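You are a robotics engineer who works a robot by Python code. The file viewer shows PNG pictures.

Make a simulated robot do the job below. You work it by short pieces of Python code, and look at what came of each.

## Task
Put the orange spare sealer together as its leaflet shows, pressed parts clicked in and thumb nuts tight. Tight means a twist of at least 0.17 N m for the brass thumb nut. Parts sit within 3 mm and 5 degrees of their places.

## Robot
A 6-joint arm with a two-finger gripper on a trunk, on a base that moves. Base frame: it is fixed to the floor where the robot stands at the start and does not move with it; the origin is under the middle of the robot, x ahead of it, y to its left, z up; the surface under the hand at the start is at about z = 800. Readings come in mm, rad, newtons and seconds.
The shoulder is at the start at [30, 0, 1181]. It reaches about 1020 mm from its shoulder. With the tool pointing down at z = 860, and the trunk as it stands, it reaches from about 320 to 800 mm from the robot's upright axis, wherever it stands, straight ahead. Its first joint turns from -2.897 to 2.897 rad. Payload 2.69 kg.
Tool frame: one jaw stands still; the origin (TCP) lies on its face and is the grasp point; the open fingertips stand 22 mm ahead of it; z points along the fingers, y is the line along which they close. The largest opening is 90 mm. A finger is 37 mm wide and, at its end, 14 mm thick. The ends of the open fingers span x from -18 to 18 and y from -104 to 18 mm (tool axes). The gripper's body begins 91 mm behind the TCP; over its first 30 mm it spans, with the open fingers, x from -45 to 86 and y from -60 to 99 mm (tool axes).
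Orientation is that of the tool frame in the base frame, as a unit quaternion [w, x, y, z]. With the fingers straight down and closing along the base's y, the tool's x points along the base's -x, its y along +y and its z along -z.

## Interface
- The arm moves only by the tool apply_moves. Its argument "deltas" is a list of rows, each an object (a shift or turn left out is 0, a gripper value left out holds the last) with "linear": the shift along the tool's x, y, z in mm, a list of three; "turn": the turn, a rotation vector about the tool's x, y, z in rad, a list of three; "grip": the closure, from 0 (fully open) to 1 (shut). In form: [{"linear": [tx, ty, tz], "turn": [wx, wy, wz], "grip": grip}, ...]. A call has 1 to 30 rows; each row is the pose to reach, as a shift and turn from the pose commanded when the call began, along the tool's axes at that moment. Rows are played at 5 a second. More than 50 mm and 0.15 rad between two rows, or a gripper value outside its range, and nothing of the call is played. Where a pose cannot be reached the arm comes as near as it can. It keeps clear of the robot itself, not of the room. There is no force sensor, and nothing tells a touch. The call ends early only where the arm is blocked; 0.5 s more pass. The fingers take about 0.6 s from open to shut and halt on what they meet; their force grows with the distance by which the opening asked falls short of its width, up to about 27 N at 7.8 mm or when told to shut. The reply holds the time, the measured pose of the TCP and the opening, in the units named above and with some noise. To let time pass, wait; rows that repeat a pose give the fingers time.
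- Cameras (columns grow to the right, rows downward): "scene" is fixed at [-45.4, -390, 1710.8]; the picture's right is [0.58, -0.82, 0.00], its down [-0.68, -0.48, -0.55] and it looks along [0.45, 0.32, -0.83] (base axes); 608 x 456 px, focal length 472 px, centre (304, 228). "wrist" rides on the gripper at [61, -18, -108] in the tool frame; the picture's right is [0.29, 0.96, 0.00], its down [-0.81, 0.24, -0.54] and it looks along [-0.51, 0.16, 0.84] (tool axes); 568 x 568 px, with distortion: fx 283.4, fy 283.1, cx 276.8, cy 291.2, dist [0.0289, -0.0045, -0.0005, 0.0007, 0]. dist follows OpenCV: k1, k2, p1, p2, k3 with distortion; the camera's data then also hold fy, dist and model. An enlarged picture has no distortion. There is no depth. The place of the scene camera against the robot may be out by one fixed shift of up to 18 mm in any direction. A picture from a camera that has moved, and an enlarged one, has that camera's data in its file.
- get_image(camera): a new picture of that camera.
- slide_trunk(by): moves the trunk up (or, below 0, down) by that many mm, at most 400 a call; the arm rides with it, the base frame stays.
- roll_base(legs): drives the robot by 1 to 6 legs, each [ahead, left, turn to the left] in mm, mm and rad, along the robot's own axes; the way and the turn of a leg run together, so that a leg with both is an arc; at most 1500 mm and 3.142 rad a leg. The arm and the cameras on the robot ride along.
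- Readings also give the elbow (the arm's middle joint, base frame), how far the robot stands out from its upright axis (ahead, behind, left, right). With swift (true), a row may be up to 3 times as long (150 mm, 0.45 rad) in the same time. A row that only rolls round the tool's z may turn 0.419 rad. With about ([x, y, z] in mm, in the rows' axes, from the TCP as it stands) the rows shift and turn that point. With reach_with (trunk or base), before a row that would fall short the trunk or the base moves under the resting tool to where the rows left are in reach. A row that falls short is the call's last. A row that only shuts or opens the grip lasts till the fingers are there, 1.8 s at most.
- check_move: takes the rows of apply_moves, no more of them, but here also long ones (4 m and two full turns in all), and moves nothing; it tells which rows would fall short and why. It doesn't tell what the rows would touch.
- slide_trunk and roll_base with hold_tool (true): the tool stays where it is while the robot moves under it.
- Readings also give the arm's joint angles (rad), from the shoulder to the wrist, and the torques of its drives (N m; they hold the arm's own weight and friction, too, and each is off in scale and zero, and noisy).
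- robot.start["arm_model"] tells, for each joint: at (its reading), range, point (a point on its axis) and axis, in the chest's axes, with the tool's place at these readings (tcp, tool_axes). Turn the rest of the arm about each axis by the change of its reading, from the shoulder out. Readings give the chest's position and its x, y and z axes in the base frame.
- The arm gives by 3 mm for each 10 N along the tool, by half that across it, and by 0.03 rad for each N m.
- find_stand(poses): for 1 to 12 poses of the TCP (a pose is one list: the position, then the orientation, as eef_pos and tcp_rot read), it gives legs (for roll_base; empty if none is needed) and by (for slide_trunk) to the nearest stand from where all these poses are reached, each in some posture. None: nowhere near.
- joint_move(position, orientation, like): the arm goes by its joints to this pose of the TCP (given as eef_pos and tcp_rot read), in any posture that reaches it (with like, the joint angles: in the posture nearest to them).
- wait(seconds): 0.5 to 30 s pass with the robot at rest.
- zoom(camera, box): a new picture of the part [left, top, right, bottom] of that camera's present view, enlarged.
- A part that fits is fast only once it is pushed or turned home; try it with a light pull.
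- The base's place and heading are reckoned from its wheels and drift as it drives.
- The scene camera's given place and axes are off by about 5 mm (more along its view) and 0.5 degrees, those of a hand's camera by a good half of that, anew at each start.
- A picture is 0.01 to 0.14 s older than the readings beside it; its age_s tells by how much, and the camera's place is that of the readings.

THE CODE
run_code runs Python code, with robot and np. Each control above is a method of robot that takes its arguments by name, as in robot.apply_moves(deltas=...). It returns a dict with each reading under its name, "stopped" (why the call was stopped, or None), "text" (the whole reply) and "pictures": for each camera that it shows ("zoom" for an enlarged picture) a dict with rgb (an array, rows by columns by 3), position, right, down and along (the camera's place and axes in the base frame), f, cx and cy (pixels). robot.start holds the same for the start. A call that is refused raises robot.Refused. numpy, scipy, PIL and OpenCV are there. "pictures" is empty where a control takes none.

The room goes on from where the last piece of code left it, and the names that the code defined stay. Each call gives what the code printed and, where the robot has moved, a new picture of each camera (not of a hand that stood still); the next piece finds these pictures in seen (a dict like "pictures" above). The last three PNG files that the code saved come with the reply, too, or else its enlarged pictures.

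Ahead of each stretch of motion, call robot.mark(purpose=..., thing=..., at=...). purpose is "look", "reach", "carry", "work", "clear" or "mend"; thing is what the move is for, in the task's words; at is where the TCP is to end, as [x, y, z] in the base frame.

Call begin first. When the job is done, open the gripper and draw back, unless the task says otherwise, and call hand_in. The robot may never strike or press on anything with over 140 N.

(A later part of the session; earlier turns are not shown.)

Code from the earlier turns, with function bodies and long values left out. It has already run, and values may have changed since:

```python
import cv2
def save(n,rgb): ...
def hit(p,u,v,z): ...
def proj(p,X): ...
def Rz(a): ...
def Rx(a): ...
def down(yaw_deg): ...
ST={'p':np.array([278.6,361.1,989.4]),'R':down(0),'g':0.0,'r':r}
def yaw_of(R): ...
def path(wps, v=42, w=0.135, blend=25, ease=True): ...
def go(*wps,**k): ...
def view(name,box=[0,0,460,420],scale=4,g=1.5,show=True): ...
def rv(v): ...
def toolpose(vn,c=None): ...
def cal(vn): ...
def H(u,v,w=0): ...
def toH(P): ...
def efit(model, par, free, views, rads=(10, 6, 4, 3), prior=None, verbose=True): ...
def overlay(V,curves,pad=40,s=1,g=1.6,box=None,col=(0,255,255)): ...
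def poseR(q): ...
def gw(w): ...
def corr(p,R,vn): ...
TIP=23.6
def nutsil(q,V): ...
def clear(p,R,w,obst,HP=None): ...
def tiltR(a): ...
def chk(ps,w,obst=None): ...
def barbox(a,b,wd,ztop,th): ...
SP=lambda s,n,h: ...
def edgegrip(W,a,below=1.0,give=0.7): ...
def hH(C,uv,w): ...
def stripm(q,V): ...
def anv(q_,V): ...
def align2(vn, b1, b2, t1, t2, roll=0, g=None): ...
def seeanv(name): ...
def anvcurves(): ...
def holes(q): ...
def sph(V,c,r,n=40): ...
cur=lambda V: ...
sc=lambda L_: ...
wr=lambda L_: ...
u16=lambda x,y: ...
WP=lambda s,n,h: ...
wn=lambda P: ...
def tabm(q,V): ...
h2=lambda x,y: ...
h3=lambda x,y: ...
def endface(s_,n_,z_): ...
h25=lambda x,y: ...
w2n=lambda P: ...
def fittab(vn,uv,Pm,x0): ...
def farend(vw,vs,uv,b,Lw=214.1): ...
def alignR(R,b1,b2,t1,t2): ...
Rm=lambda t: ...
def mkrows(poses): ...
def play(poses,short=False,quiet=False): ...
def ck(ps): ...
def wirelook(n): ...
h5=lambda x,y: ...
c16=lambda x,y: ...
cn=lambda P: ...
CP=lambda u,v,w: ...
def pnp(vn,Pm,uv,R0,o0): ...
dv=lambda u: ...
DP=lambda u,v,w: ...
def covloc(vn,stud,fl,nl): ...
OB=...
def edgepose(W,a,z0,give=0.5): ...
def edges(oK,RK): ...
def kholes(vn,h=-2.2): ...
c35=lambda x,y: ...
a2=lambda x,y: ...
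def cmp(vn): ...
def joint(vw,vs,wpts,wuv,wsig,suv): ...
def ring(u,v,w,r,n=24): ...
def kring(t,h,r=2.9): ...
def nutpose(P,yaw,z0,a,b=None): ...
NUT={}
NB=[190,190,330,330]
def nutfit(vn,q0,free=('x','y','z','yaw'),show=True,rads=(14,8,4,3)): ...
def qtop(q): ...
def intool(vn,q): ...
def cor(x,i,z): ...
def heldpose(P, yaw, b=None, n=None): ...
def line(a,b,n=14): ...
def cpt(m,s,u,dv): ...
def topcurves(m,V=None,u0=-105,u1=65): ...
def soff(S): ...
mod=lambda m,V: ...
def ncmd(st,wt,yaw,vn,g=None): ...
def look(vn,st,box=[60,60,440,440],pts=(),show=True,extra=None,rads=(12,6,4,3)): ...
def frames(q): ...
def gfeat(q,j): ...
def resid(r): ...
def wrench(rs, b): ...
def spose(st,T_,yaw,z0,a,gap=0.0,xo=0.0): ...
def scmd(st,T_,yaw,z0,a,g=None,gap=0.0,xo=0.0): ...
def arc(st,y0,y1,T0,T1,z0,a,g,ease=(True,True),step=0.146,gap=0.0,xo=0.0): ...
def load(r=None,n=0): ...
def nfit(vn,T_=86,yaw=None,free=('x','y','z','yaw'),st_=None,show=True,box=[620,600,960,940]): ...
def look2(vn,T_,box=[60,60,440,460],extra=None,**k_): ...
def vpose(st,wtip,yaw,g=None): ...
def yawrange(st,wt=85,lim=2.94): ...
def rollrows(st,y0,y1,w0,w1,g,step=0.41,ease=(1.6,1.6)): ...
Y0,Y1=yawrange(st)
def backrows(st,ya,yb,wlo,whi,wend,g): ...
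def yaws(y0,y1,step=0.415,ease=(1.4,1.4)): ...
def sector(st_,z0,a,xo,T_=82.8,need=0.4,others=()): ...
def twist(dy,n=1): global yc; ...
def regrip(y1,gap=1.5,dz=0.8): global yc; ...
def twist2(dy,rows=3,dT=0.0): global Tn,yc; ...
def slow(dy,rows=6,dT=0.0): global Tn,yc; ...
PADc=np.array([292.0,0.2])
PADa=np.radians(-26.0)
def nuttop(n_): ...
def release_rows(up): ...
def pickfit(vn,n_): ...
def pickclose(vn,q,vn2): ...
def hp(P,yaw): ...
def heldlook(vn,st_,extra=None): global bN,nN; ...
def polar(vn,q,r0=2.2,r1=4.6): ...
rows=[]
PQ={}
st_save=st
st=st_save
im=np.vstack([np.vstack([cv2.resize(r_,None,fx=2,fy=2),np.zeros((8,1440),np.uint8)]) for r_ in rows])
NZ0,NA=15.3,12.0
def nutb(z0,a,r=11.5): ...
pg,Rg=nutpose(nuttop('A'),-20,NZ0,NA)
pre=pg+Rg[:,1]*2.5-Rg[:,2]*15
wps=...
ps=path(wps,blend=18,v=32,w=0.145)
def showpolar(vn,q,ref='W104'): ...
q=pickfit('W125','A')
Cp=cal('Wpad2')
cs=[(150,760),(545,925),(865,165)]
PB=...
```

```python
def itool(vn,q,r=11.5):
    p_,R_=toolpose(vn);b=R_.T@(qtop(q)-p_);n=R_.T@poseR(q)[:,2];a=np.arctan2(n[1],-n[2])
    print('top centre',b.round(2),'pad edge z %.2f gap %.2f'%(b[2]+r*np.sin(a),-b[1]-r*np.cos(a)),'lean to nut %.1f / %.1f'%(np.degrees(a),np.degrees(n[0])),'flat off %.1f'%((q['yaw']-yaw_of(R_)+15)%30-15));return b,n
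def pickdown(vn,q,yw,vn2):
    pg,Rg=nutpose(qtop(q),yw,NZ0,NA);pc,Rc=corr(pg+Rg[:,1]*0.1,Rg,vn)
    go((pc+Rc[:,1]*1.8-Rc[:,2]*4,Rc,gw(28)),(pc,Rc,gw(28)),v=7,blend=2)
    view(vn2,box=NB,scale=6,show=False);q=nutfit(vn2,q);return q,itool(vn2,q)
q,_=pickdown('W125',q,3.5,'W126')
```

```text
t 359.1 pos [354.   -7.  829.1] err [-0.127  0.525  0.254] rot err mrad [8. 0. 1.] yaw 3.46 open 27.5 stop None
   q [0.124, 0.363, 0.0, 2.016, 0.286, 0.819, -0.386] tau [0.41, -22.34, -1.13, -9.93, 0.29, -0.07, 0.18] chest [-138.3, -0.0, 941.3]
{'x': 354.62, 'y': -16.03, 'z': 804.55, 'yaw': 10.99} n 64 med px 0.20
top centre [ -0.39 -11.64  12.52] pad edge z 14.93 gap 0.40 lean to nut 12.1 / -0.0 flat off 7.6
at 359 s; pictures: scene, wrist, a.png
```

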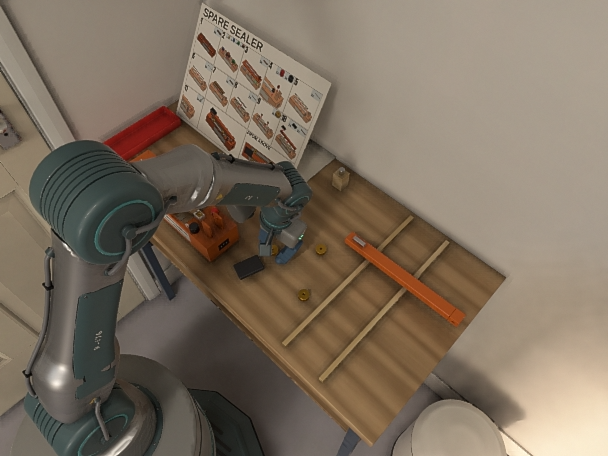

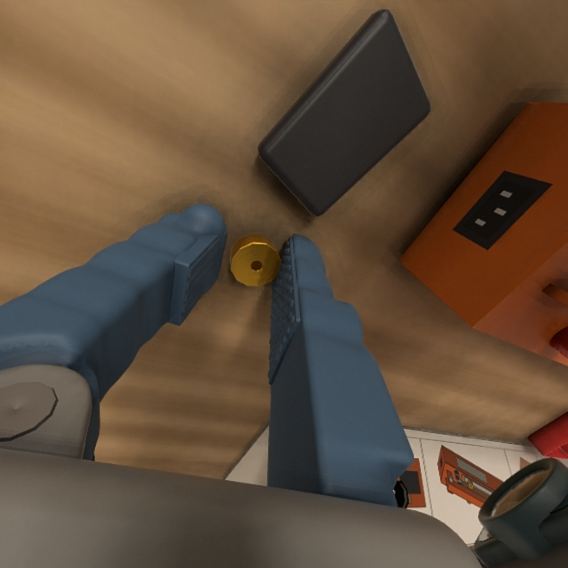

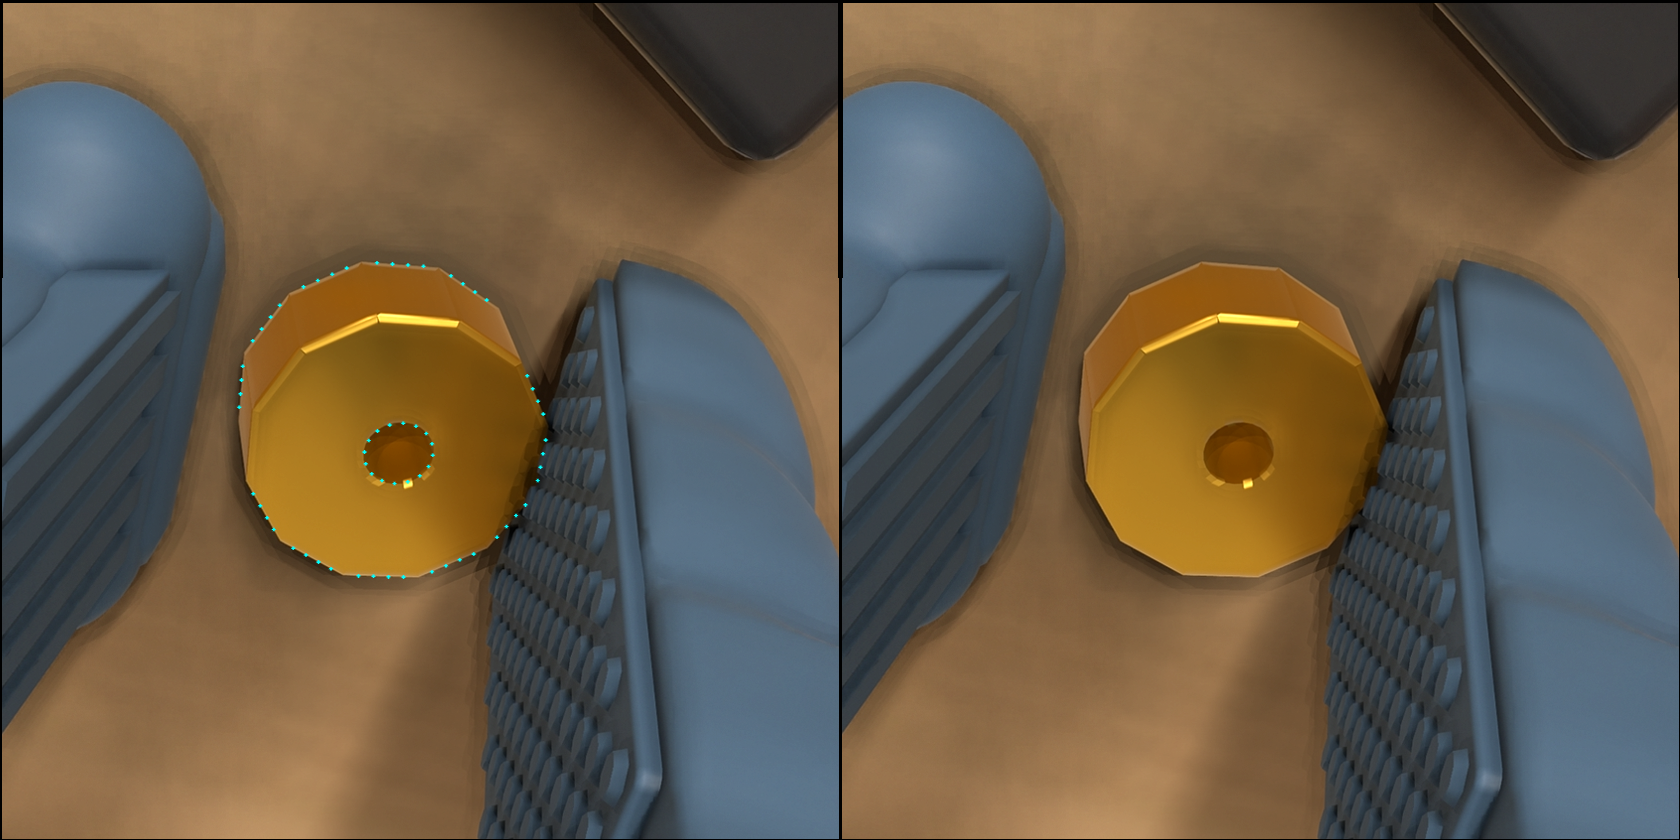

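```python
def closelift(q,vn,dy=-0.3):
    p0=ST['p'];R0=ST['R'];p1=p0+R0@[0,dy,0]
    play([(p1,R0,ST['g']),(p1,R0,gw(17))] if abs(dy)>0.45 else [(p0,R0,gw(17))],short=True)
    robot.mark(purpose='carry',thing='brass thumb nut',at=H(*st,103).tolist())
    p1=ST['p'];play([(p1+[0,0,4],R0,ST['g']),(p1+[0,0,12],R0,ST['g'])])
    view(vn,box=NB,scale=6,show=False);q=nutfit(vn,dict(q,z=q['z']+12,rx=0,ry=0),free=('x','y','z','yaw','rx','ry'));return q,itool(vn,q)
q,(bN,nN)=closelift(q,'W127')
```

```text
t 360.8 pos [354.4  -7.5 828. ] err [ 0.273  0.025 -0.846] rot err mrad [ 2. -2.  3.] yaw 3.59 open 21.4 stop None
t 361.6 pos [354.   -9.4 841.1] err [-0.127 -1.875  0.254] rot err mrad [ 2. -2.  3.] yaw 3.59 open 21.4 stop None
   q [0.122, 0.342, 0.0, 2.007, 0.271, 0.843, -0.368] tau [0.52, -22.02, -1.04, -10.42, 0.29, 0.03, -0.02] chest [-138.4, -0.0, 941.3]
{'x': 355.24, 'y': -16.72, 'z': 815.72, 'yaw': 11.69, 'rx': 1.24, 'ry': -0.63} n 56 med px 0.56
top centre [ -1.1  -11.16  13.75] pad edge z 15.82 gap -0.16 lean to nut 10.4 / 0.3 flat off 8.2
at 362 s; pictures: scene, wrist, a.png
```

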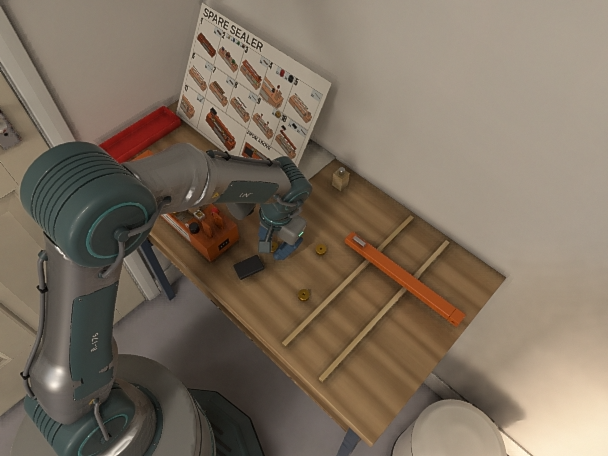

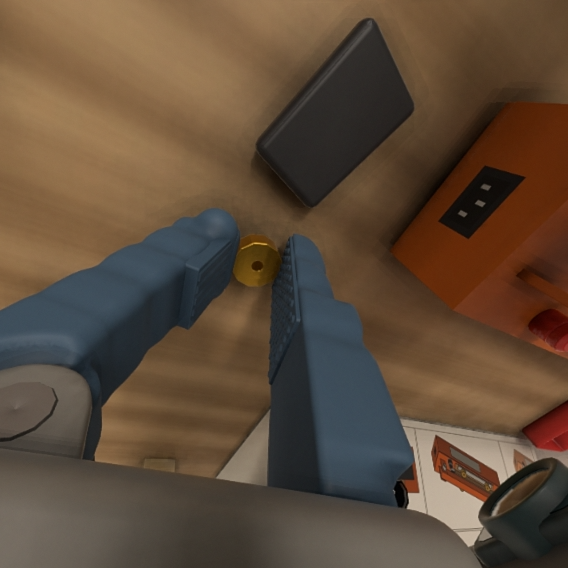

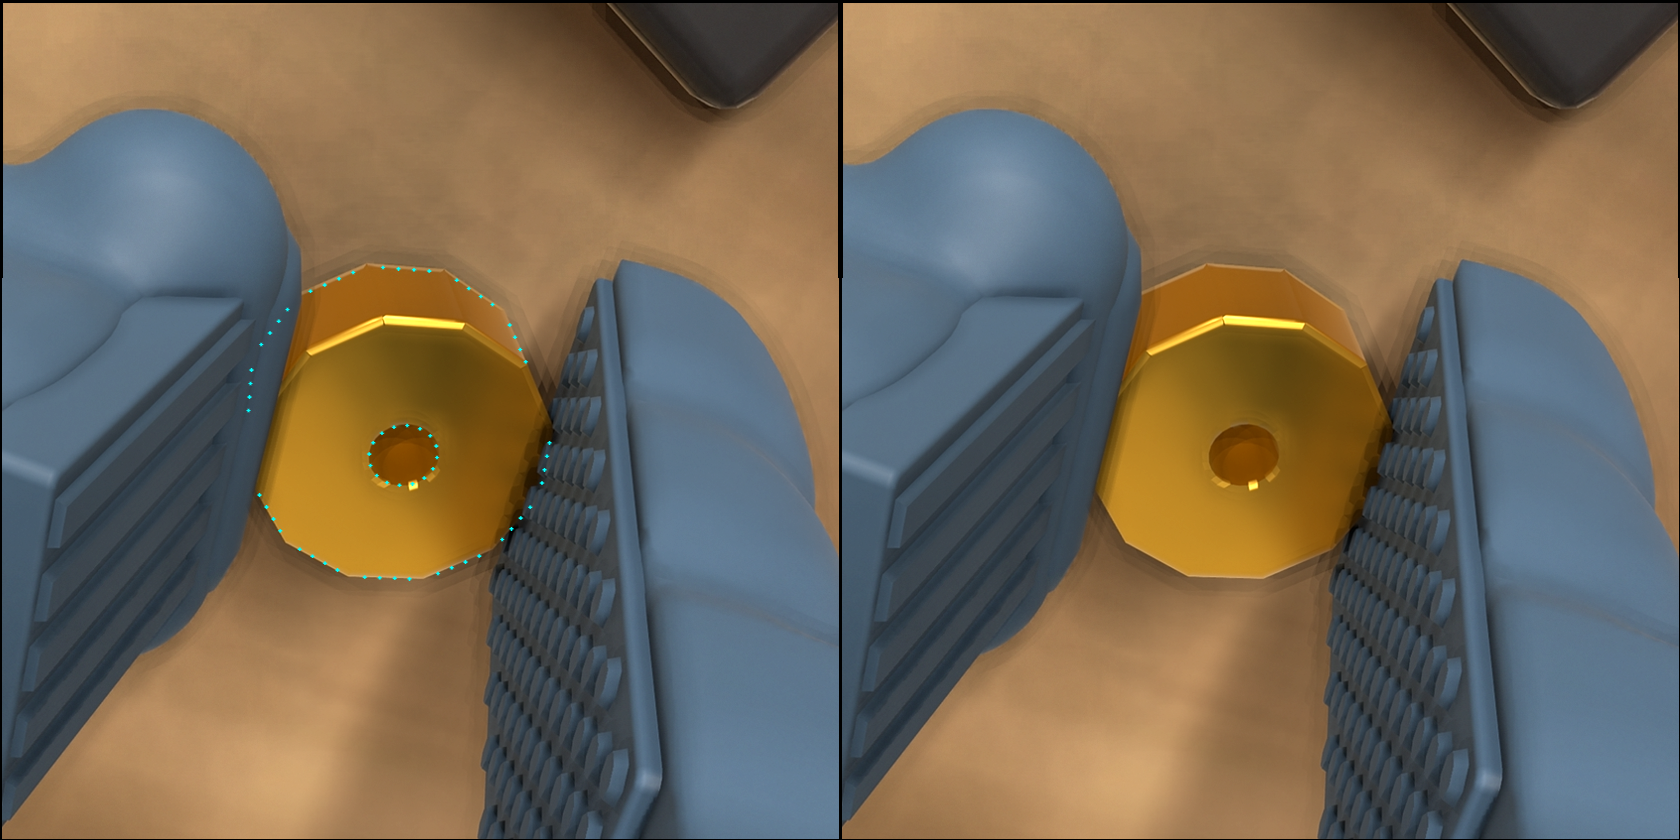

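```python
p_,R_=toolpose('W127');t_=p_+R_@[-0.4,-11.3,12.5]
q=efit(nutsil,dict(x=t_[0],y=t_[1],z=t_[2]-10,h=10,r=12,yaw=11.3,rx=0,ry=0),['x','y','z','yaw','rx','ry'],[cal('W127')],rads=(4,3));bN,nN=itool('W127',q)
OCc=np.array([-0.5,-0.5,1.0])
wps=[(ST['p']+[0,2,14],down(8)@tiltR(NA),None),hp(H(175,62,112),60),hp(H(85,45,125),115),hp(H(40,29,110),133),hp(H(40,29,100),135)]
ps=path(wps,blend=18,v=32,w=0.14);ck(ps);chk(ps,22)
play(ps);FO=7.8
qh,b2,n2=heldlook('W128',st)
```

```text
{'x': 354.43, 'y': -17.33, 'z': 817.05, 'yaw': 11.22, 'rx': 0.03, 'ry': 0.05} n 56 med px 0.15
top centre [ -0.35 -11.22  12.38] pad edge z 14.71 gap -0.04 lean to nut 11.7 / -0.2 flat off 7.7
18 every row is in reach
least clearance (12.74237160347468, 'hat')
t 366.3 pos [333.8 179.  911.9] err [-0.098 -1.678 -0.522] rot err mrad [ 4. -3.  2.] yaw 135.14 open 21.4 stop None
   q [-0.415, 0.358, 0.0, 1.756, -0.072, 1.213, -1.911] tau [1.02, -24.83, -1.68, -11.85, 0.02, 0.12, 0.05] chest [-138.0, 0.3, 940.0]
view corr [-0.671  0.165 -0.079  0.118 -0.033  0.654] edges px [-1.4, 1.5, 0.1, None, -0.3, -0.1, None, -0.0, -0.4, -0.5] pts []
{'x': 338.58, 'y': 185.51, 'z': 887.8, 'yaw': 142.46, 'rx': -0.2, 'ry': 0.01} n 56 med px 0.14
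top centre in tool [ -0.31 -11.26  12.33] pad edge z 14.82 gap -0.47 axis [-0.006  0.202 -0.979] flat off 7.3
top [41.04 28.59 98.77] hub [41.   28.61 84.77] offs [-1.12 -1.56 -0.3 ]
at 366 s; pictures: scene, wrist, a.png
```

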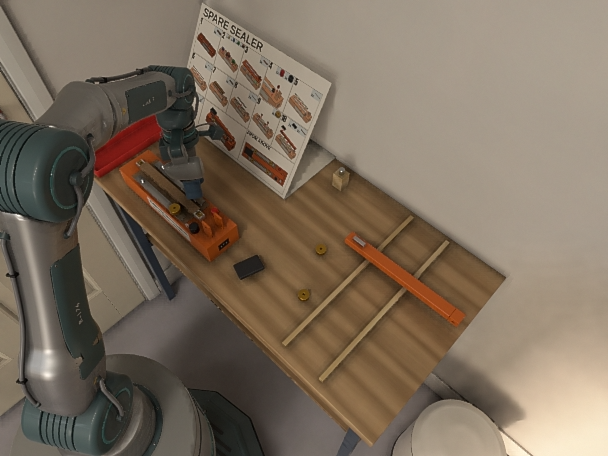

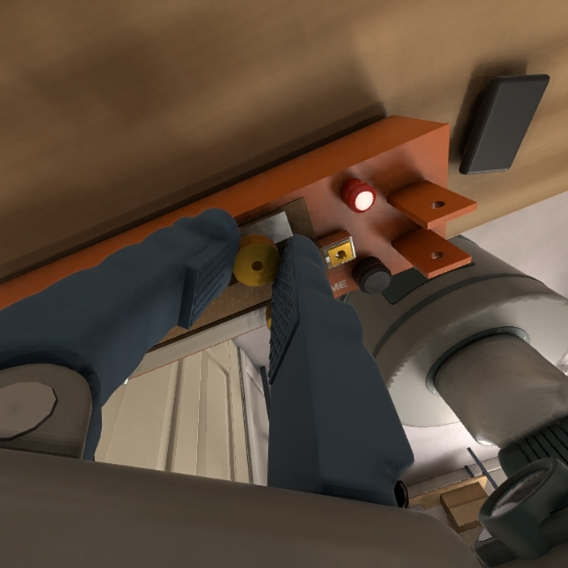

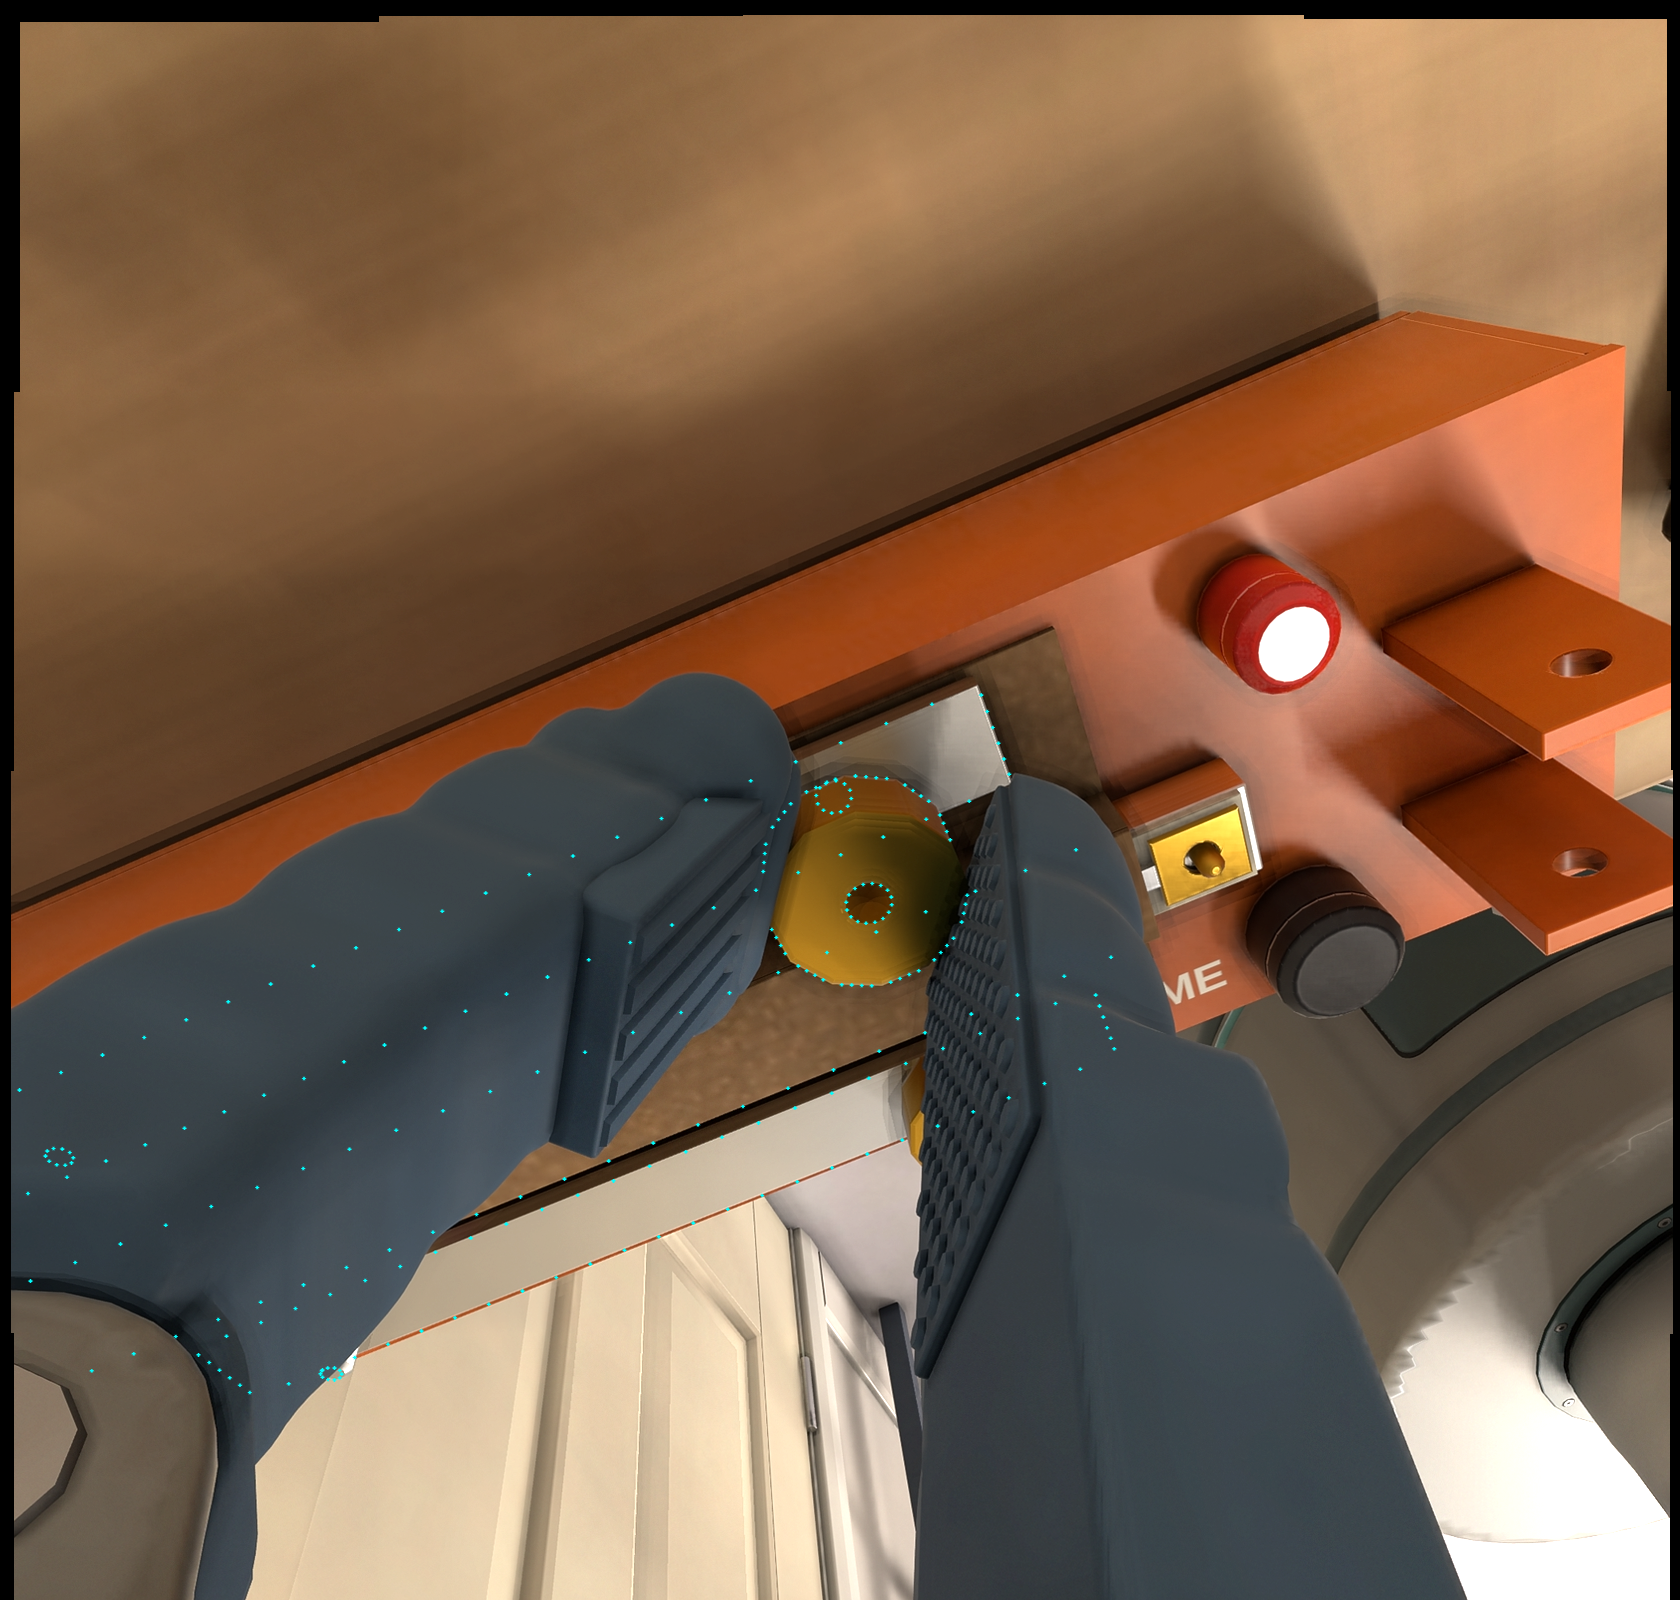

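```python
bN=(bN+b2)/2;nN=(nN+n2)/2;nN/=np.linalg.norm(nN)
robot.mark(purpose='work',thing='brass thumb nut',at=ncmd(st,86,135,'W128')[0].tolist())
go(ncmd(st,95.5,135,'W128'),ncmd(st,90,135,'W128'),v=3.5,blend=1);F_,M_=load()
qh,b2,n2=heldlook('W129',st)
```

```text
t 367.5 pos [334.2 179.8 904.1] err [-0.296 -1.918  0.4  ] rot err mrad [ 7. -0.  5.] yaw 135.27 open 21.4 stop None
   q [-0.417, 0.37, 0.0, 1.761, -0.072, 1.199, -1.908] tau [0.6, -24.33, -1.28, -11.45, -0.05, 0.07, 0.16] chest [-138.0, 0.4, 940.0]
force (u,v,w) [0.3 0.  0.1] twist 0.075 J7 0.078
view corr [ 0.507  0.111  0.407  0.619 -0.533 -1.362] edges px [-1.3, 1.1, -1.2, None, -2.3, 2.6, None, 0.5, -0.2, -1.9] pts []
{'x': 340.34, 'y': 186.63, 'z': 881.08, 'yaw': 141.78, 'rx': -0.63, 'ry': -0.21} n 56 med px 0.13
top centre in tool [ -0.28 -11.26  12.28] pad edge z 14.77 gap -0.48 axis [-0.002  0.211 -0.977] flat off 6.7
top [39.77 30.17 92.05] hub [39.62 30.21 78.05] offs [ 0.02 -1.51  1.66]
at 367 s; pictures: scene, wrist, a.png
```

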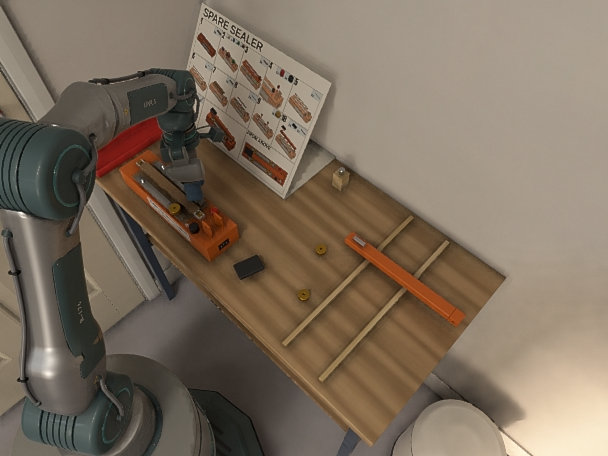

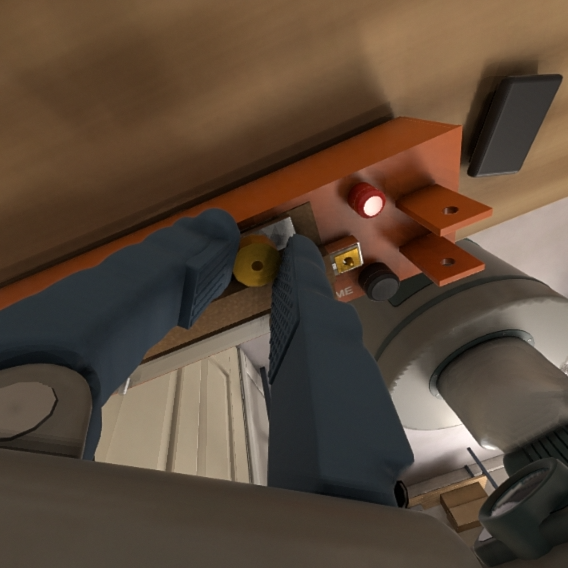

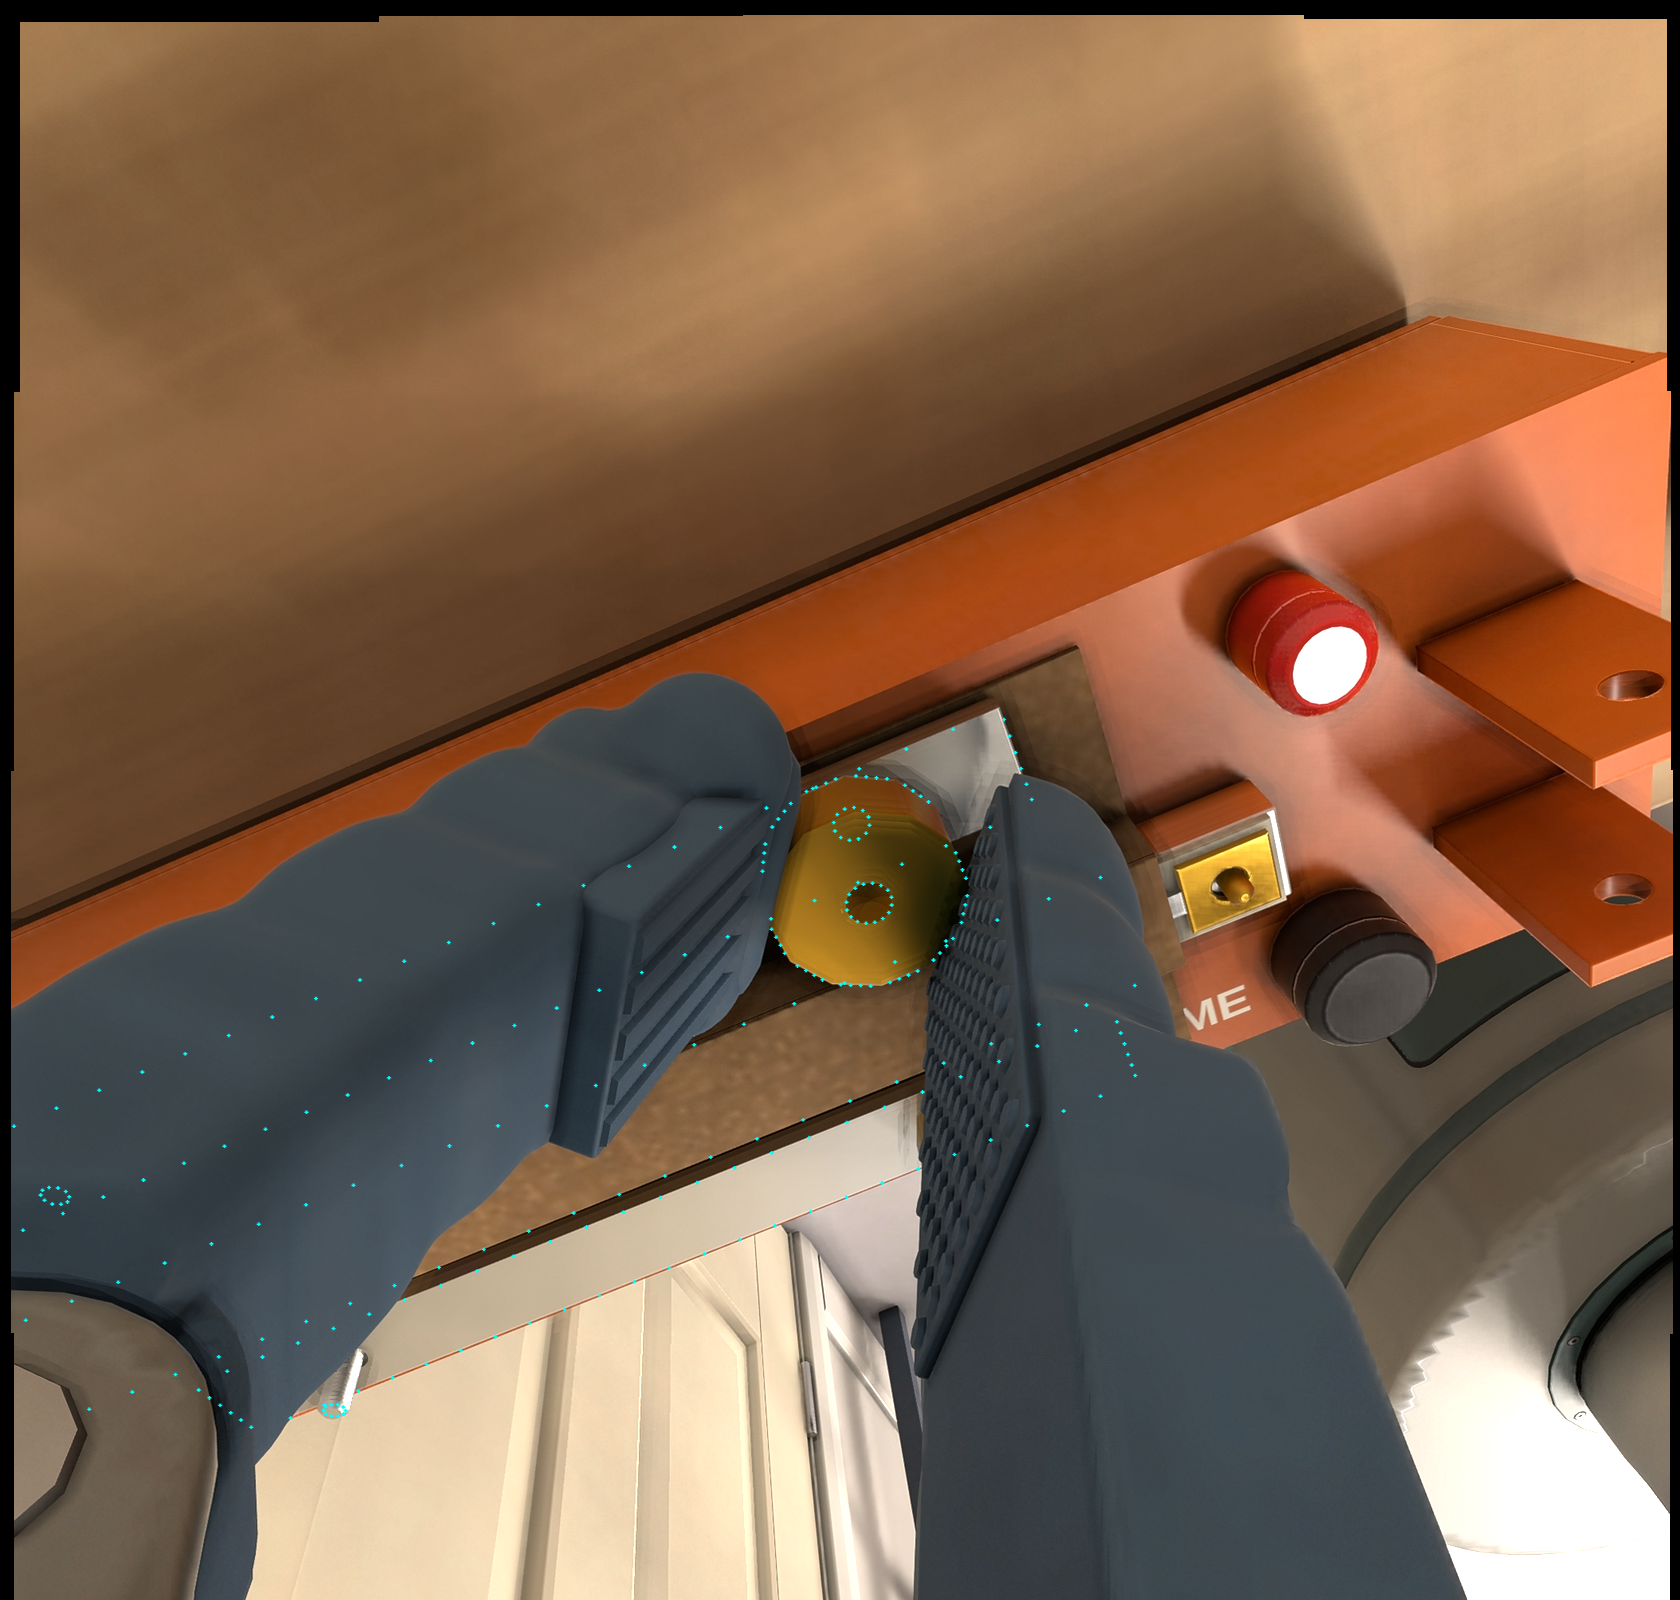

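```python
OC=np.array([-0.55,-1.4,0.7]);st=(39.95,29.05)
def hc(st_,T_,yaw,g=None): p_,R_=heldpose(H(*st_,T_),yaw);return p_-OC,rv(np.array([-4,1,-3])/1000)@R_,g
go(hc(st,86.0,135),v=2.5);F_,M_=load(n=1)
qh,b2,n2=heldlook('W130',(40,29))
```

```text
t 368.5 pos [332.7 180.3 900.3] err [-1.28  -1.305  1.6  ] rot err mrad [ 2. -2.  4.] yaw 135.08 open 21.4 stop None
   q [-0.419, 0.377, 0.0, 1.765, -0.073, 1.192, -1.904] tau [-0.1, -22.15, -1.58, -10.64, 0.08, -0.03, 0.1] chest [-138.1, 0.2, 940.0]
force (u,v,w) [1.  0.1 3.8] twist 0.010 J7 0.013
view corr [ 0.675  0.166 -0.071  1.613  1.214  0.635] edges px [-0.7, 1.1, -0.1, None, -0.1, 1.0, None, 0.6, -0.5, -2.3] pts []
{'x': 339.57, 'y': 186.38, 'z': 876.23, 'yaw': 142.34, 'rx': 0.01, 'ry': -0.29} n 60 med px 0.13
top centre in tool [ -0.01 -11.26  12.44] pad edge z 14.94 gap -0.48 axis [-0.002  0.203 -0.979] flat off 7.3
top [40.03 29.52 87.2 ] hub [40.   29.45 73.2 ] offs [-0.29 -1.33  2.01]
at 369 s; pictures: scene, wrist, a.png
```

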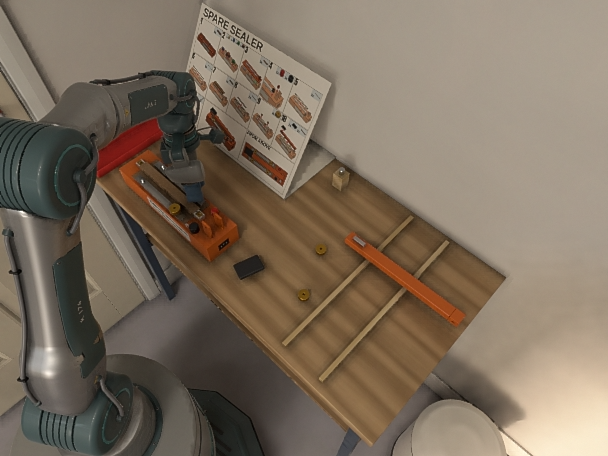

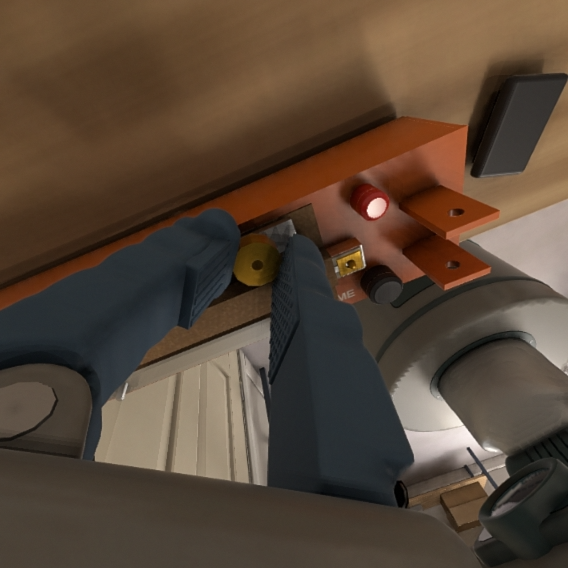

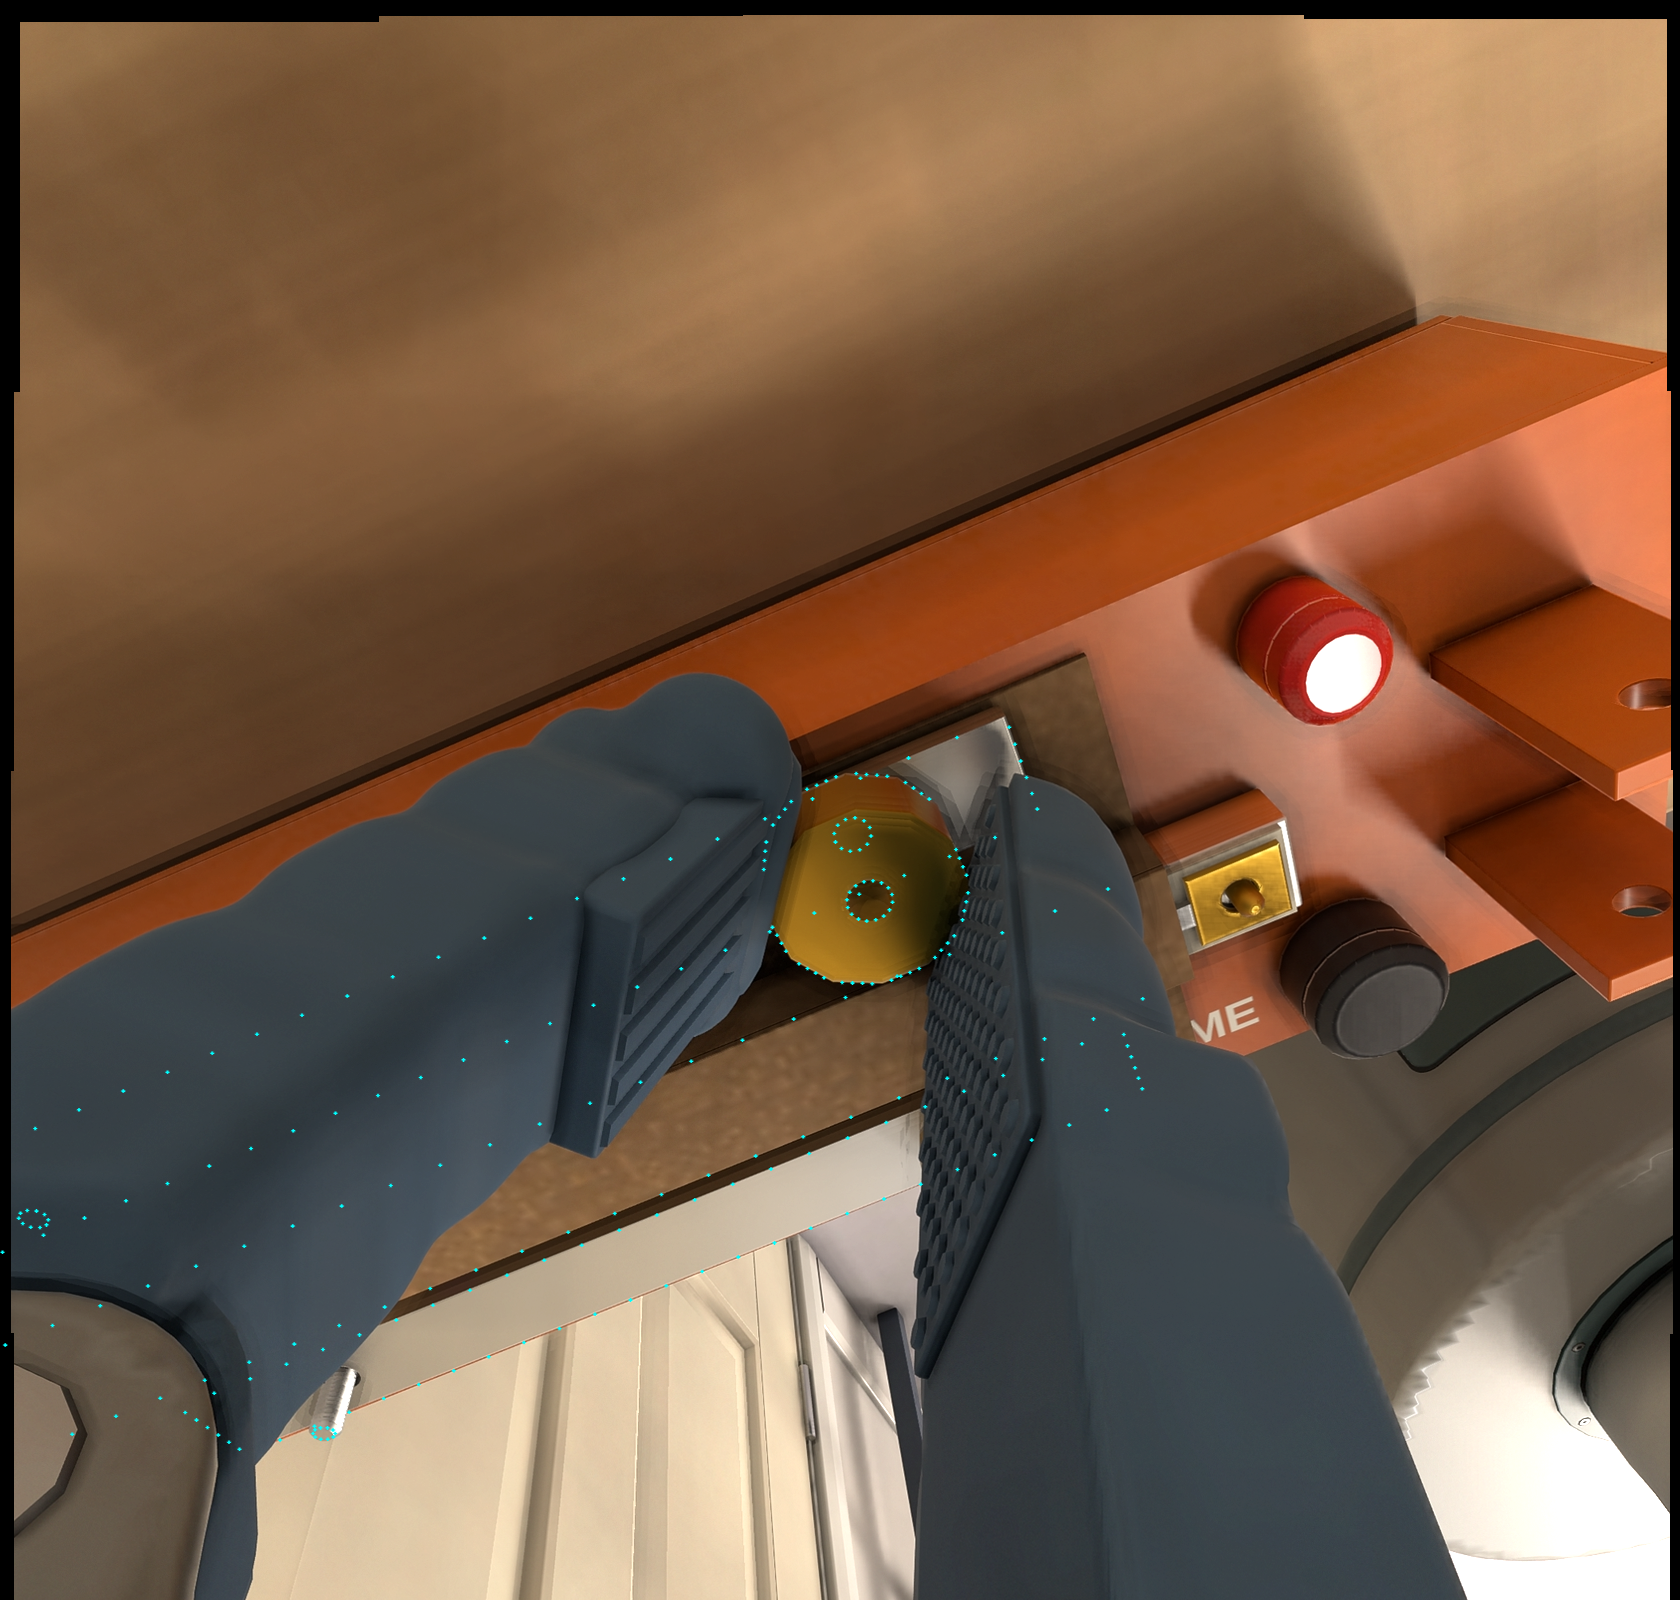

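```python
bN=(bN+b2)/2
ps=[hc(st,86.0,y_) for y_ in yaws(135,0,step=0.146)];ps=[(p_,R_,ST['g']) for p_,R_,_ in ps];ck(ps)
play(ps);load()
qq=look2('W131',86.2,st_=st)
```

```text
18 every row is in reach
t 372.9 pos [338.8 194.3 900. ] err [-0.676 -2.107  1.252] rot err mrad [ 4. -1.  7.] yaw 0.26 open 21.4 stop None
   q [-0.314, 0.262, 0.0, 1.937, 0.25, 0.89, 0.159] tau [-0.29, -21.31, -1.59, -10.58, 0.46, 0.0, 0.06] chest [-138.2, -0.1, 939.9]
force (u,v,w) [1.2 1.1 1.6] twist -0.031 J7 -0.022
view corr [-0.52  -0.003  0.332 -0.953  0.004 -0.672] edges px [-0.4, 0.7, None, -0.1, -0.5, 0.4, 0.7, None, 0.5, -0.7] pts []
offs [-1.36 -1.72  1.44]
nut top [40.36 28.22 86.47] in tool [ -0.1  -11.28  12.67] pad edge z 15.09 gap -0.47 yaw mod 30 8.0 flat off 7.8 err 1.00 n 56
at 373 s; pictures: scene, wrist, a.png
```

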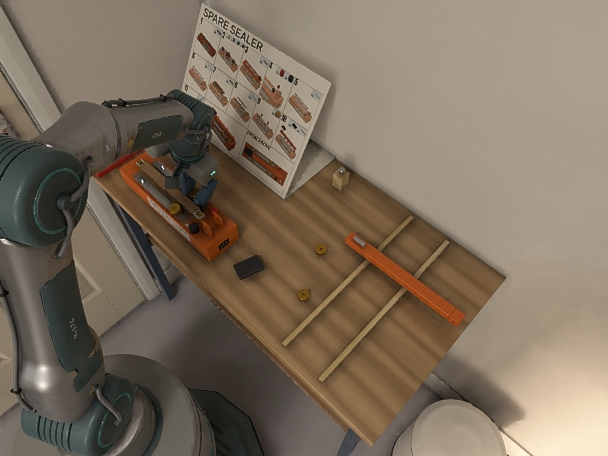

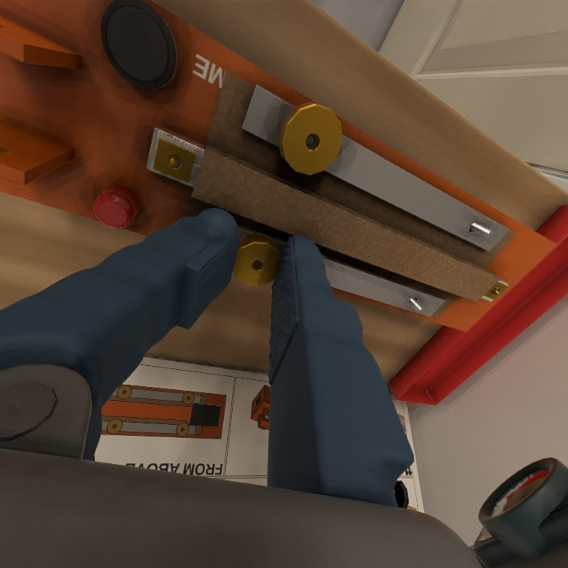

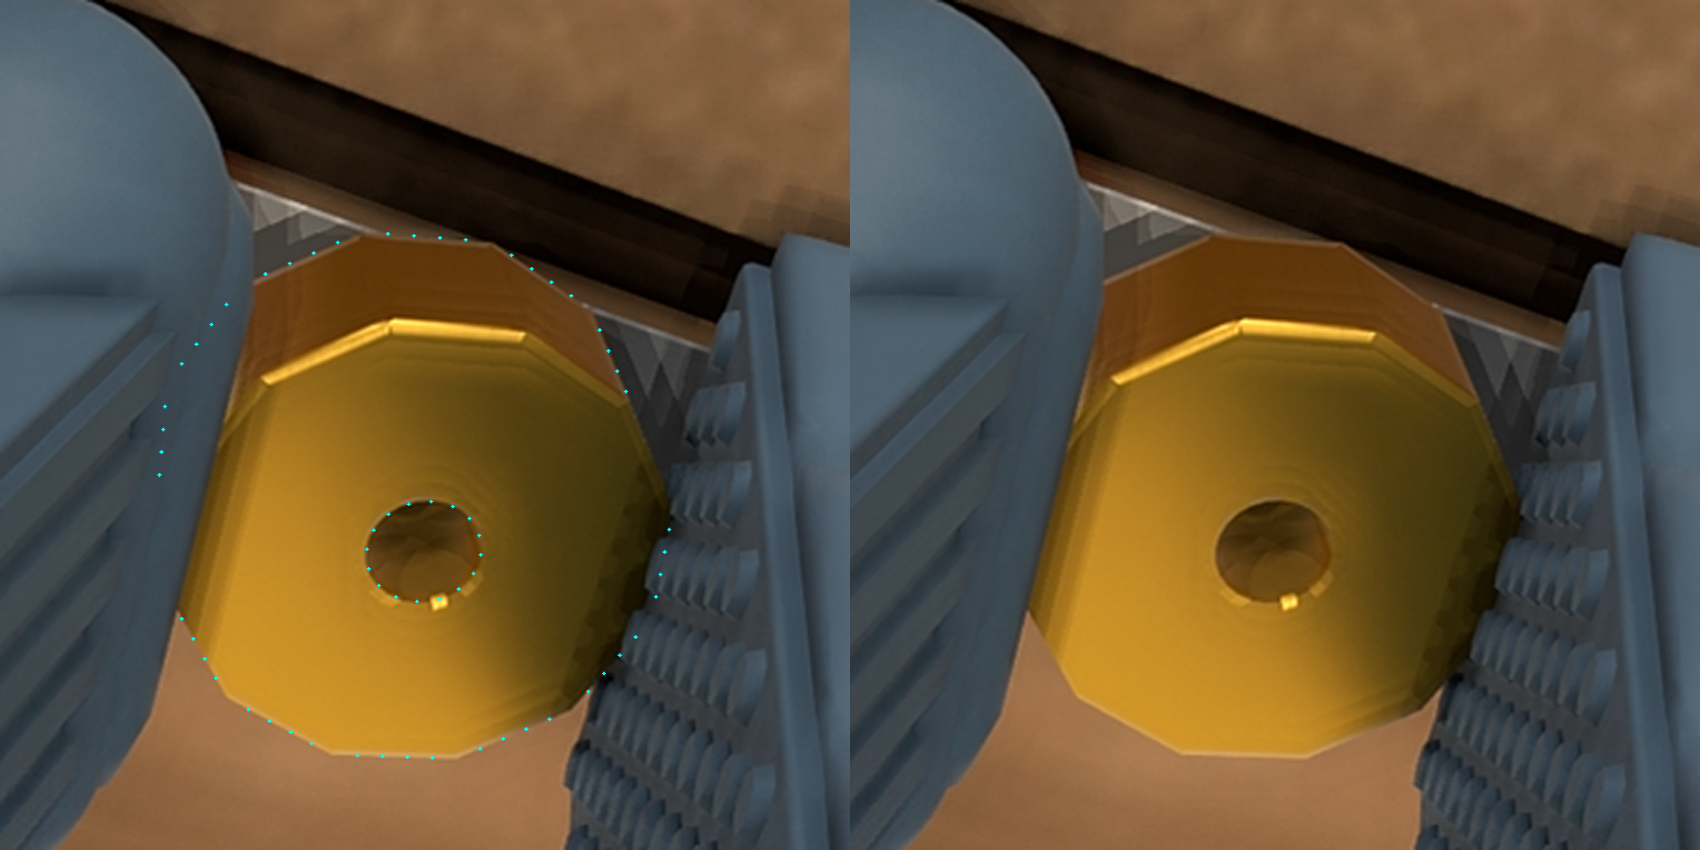

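```python
def tovertical(st,Tn,yaw):
    g_=gw(26.5);p0=ST['p']+[0,0,0.5];R0=ST['R']
    v=vpose(st,Tn+4.5,yaw+12,g_)
    ps=[(ST['p'],R0,g_),(p0+R0[:,1]*1.0-R0[:,2]*5,R0,g_),(p0+R0[:,1]*1.0+[0,0,13],down(yaw+2)@tiltR(9),g_),((p0+[0,0,13])*0.4+v[0]*0.6,down(yaw+6)@tiltR(3.5),g_),v]
    return ps+rollrows(st,yaw+12,Y0,Tn+4.5,Tn+2.5,g_,ease=(0.8,1.6))
OC=np.array([-0.8,-1.5,1.0]);Y0,Y1=yawrange(st);print(Y0,Y1)
Tn=86.1;ps=tovertical(st,Tn,0.0);ck(ps)
for p_,R_,g in ps[:6]: print(toH(p_+OC+R_@[0,0,TIP]).round(1))
play(ps);g_=ST['g']
qq=look2('W132',Tn,st_=st)
```

```text
191.3499339989797 -145.54924953794435
14 every row is in reach
[27.  26.9 77.6]
[27.  26.9 83.2]
[27.1 26.7 91.1]
[35.2 28.1 90.7]
[39.9 29.  90.6]
[39.9 29.  90.4]
t 376.6 pos [338.5 187.4 910.5] err [-1.465 -0.6    0.271] rot err mrad [ 2. -2.  8.] yaw -168.18 open 27.0 stop None
   q [-0.391, 0.274, 0.0, 1.873, 0.0, 0.991, -2.955] tau [0.07, -21.79, -1.58, -11.33, 0.13, -0.24, 0.08] chest [-138.3, 0.1, 940.0]
view corr [-0.58  -1.02  -0.753  0.096  2.158  0.672] edges px [0.5, 1.1, None, 0.1, -0.2, 0.7, None, None, -0.2, -2.4] pts []
offs [-1.5  -2.62  0.44]
nut top [39.91 29.12 86.62] in tool [ 1.01 -0.91 25.02] pad edge z 25.05 gap -11.09 yaw mod 30 8.0 flat off -3.8 err 0.60 n 52
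at 377 s; pictures: scene, wrist, a.png
```

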